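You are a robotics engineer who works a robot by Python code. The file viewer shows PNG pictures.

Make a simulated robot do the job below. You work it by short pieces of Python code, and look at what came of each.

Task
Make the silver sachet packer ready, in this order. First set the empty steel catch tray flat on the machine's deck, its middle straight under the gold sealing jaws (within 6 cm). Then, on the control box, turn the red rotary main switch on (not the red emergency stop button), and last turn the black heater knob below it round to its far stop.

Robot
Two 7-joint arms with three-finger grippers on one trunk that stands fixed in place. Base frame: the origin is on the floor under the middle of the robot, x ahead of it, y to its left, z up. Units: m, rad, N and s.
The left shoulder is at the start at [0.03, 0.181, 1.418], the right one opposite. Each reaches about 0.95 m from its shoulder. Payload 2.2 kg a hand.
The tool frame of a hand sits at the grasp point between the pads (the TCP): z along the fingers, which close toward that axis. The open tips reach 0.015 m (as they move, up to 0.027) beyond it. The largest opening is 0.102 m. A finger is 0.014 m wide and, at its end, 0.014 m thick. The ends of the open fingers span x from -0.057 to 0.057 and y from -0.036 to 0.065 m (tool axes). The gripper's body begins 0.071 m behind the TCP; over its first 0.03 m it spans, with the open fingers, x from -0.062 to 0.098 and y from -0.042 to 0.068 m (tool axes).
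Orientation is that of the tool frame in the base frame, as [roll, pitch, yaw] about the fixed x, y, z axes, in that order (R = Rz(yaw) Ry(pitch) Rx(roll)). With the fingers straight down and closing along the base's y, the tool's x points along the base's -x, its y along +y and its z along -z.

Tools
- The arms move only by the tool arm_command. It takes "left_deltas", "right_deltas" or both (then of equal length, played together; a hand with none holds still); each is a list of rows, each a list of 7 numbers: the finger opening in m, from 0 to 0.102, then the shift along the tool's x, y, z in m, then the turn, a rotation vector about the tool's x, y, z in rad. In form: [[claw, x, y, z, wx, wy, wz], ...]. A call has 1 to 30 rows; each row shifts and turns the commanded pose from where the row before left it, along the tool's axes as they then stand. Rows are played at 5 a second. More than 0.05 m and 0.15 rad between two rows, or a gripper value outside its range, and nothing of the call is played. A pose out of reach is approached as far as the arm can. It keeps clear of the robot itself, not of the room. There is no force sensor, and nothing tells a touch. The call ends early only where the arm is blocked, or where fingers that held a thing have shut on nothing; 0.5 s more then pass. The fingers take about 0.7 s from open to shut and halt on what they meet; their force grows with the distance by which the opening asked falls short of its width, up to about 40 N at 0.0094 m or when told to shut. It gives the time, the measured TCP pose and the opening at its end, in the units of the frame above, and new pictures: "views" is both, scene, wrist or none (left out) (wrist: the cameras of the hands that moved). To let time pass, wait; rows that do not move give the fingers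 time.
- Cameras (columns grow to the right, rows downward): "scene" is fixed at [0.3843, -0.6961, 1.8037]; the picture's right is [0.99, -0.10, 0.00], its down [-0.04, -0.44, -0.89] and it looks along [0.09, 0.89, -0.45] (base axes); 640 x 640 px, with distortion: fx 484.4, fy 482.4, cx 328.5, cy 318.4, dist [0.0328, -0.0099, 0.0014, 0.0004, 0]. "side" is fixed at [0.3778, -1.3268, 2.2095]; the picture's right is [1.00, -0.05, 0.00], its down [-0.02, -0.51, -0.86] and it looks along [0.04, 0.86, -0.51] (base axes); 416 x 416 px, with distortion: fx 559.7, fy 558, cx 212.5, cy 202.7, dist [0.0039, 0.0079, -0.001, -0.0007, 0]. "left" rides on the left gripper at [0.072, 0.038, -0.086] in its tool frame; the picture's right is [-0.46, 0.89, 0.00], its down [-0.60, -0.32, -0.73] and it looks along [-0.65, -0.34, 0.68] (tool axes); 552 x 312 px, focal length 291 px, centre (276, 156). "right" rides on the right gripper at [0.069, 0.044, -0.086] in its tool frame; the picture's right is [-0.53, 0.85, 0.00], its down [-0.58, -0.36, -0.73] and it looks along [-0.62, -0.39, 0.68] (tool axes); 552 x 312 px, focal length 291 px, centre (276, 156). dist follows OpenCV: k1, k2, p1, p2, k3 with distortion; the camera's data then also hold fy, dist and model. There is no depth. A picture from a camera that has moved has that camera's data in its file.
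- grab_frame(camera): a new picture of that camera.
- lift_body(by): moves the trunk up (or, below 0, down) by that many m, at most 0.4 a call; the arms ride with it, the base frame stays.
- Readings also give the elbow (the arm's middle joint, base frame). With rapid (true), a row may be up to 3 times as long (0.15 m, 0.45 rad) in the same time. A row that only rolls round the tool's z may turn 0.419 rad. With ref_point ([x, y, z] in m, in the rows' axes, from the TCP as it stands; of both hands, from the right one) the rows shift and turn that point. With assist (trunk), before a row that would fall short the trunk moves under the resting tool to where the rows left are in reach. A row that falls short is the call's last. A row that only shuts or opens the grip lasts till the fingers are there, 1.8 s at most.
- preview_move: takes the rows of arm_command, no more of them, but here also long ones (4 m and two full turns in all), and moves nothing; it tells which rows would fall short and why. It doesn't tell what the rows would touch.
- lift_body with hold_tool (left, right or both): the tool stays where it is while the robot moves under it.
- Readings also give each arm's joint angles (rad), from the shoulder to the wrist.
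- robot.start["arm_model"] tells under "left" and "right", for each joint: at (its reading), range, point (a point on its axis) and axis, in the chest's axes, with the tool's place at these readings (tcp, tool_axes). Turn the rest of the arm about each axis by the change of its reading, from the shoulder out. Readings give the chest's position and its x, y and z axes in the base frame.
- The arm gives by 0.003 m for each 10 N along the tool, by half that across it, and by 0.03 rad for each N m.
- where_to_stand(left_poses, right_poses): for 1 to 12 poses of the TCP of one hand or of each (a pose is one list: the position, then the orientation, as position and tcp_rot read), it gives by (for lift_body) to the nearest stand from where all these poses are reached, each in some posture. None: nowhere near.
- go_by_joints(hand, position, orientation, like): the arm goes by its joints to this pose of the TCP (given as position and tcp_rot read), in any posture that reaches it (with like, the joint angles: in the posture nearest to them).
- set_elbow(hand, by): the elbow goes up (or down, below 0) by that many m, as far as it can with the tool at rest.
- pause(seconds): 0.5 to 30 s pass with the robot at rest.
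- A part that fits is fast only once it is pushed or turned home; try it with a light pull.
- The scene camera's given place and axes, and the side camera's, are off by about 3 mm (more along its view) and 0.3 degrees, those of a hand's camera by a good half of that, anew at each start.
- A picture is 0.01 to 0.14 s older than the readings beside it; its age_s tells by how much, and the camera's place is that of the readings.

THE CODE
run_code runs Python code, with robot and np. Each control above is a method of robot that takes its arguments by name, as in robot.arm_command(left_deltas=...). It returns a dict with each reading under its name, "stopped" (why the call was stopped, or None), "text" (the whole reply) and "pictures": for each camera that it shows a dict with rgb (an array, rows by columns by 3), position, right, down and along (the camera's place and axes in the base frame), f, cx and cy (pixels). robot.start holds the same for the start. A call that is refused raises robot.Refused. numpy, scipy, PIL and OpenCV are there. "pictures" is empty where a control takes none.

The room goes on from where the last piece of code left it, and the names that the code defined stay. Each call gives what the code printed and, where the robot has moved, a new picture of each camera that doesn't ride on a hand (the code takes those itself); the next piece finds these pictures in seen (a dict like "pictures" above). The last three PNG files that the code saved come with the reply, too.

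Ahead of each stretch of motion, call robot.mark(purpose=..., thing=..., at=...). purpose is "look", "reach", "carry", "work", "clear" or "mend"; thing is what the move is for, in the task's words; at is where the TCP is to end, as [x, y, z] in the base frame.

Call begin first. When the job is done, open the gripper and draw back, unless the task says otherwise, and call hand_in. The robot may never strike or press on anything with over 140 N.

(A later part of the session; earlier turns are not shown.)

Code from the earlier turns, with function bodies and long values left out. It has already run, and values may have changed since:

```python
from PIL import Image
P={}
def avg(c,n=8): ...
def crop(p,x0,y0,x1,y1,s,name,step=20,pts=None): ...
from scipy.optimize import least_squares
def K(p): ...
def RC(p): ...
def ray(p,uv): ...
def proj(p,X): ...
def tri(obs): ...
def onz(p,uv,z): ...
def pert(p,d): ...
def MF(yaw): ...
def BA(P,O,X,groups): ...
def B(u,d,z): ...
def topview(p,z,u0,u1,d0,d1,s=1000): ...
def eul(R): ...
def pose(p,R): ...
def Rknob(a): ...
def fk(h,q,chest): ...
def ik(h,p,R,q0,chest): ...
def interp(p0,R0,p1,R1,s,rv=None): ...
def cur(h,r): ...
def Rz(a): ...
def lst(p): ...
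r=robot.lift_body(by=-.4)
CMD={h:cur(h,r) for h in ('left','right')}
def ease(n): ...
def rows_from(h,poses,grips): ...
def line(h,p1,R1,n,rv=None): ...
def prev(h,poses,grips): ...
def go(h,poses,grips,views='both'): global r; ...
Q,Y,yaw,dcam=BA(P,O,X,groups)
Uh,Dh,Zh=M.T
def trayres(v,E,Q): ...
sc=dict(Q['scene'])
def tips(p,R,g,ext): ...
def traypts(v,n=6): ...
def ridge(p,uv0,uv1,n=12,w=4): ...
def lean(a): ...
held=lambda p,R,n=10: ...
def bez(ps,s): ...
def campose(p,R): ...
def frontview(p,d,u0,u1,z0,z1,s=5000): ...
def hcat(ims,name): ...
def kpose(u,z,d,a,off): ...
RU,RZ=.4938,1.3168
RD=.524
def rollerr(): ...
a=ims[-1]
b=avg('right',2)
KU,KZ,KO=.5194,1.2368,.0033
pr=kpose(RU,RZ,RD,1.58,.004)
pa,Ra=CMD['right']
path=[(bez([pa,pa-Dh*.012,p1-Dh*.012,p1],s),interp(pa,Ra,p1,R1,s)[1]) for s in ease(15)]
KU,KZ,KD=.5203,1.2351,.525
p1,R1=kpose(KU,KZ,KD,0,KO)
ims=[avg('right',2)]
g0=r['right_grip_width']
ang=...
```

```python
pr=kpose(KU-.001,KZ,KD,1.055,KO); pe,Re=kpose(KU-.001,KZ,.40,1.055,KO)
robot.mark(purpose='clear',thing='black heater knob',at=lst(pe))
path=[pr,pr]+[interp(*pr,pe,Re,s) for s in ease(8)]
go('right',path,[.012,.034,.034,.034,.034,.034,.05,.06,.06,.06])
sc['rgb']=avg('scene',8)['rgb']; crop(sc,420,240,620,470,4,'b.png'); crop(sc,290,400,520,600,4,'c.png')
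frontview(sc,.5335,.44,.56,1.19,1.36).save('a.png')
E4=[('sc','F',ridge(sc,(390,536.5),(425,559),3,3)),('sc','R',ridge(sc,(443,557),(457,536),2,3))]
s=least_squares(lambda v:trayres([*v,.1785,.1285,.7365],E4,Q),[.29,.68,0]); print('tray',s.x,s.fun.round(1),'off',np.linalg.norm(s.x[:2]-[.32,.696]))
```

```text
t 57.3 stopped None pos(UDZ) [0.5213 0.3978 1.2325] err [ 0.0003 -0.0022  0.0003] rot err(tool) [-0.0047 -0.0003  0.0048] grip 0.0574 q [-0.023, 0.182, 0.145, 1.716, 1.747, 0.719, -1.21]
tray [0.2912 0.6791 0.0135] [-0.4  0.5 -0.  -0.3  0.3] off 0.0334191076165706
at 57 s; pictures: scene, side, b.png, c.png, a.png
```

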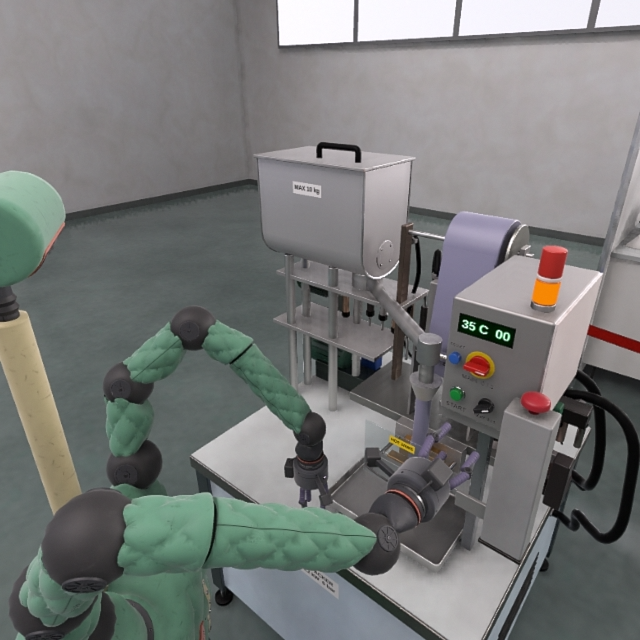

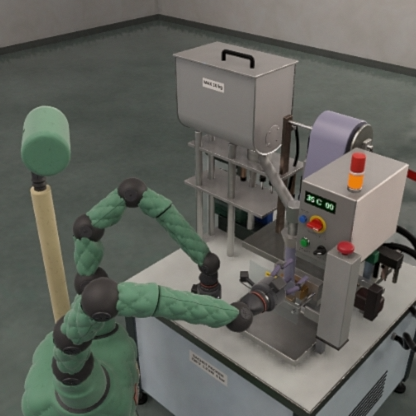

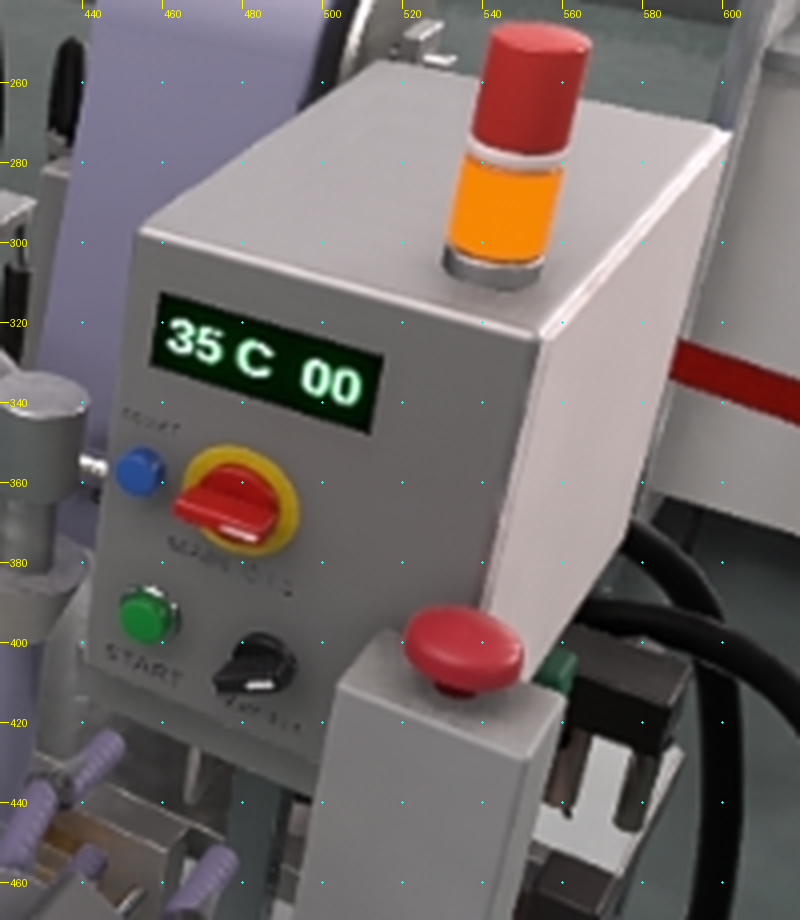

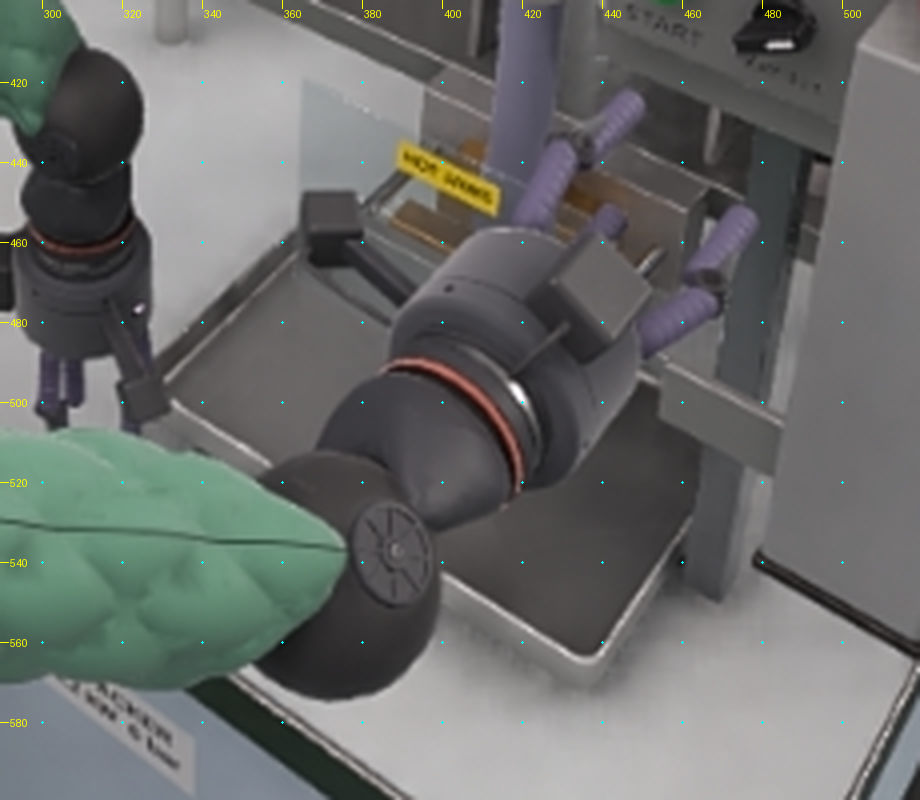

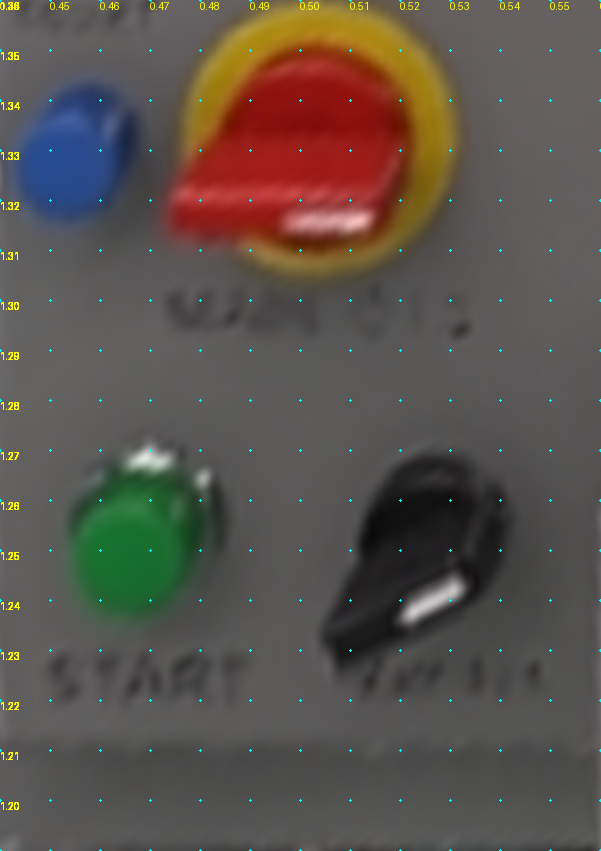

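Request:
hand_in()

```text
Handed in.
```

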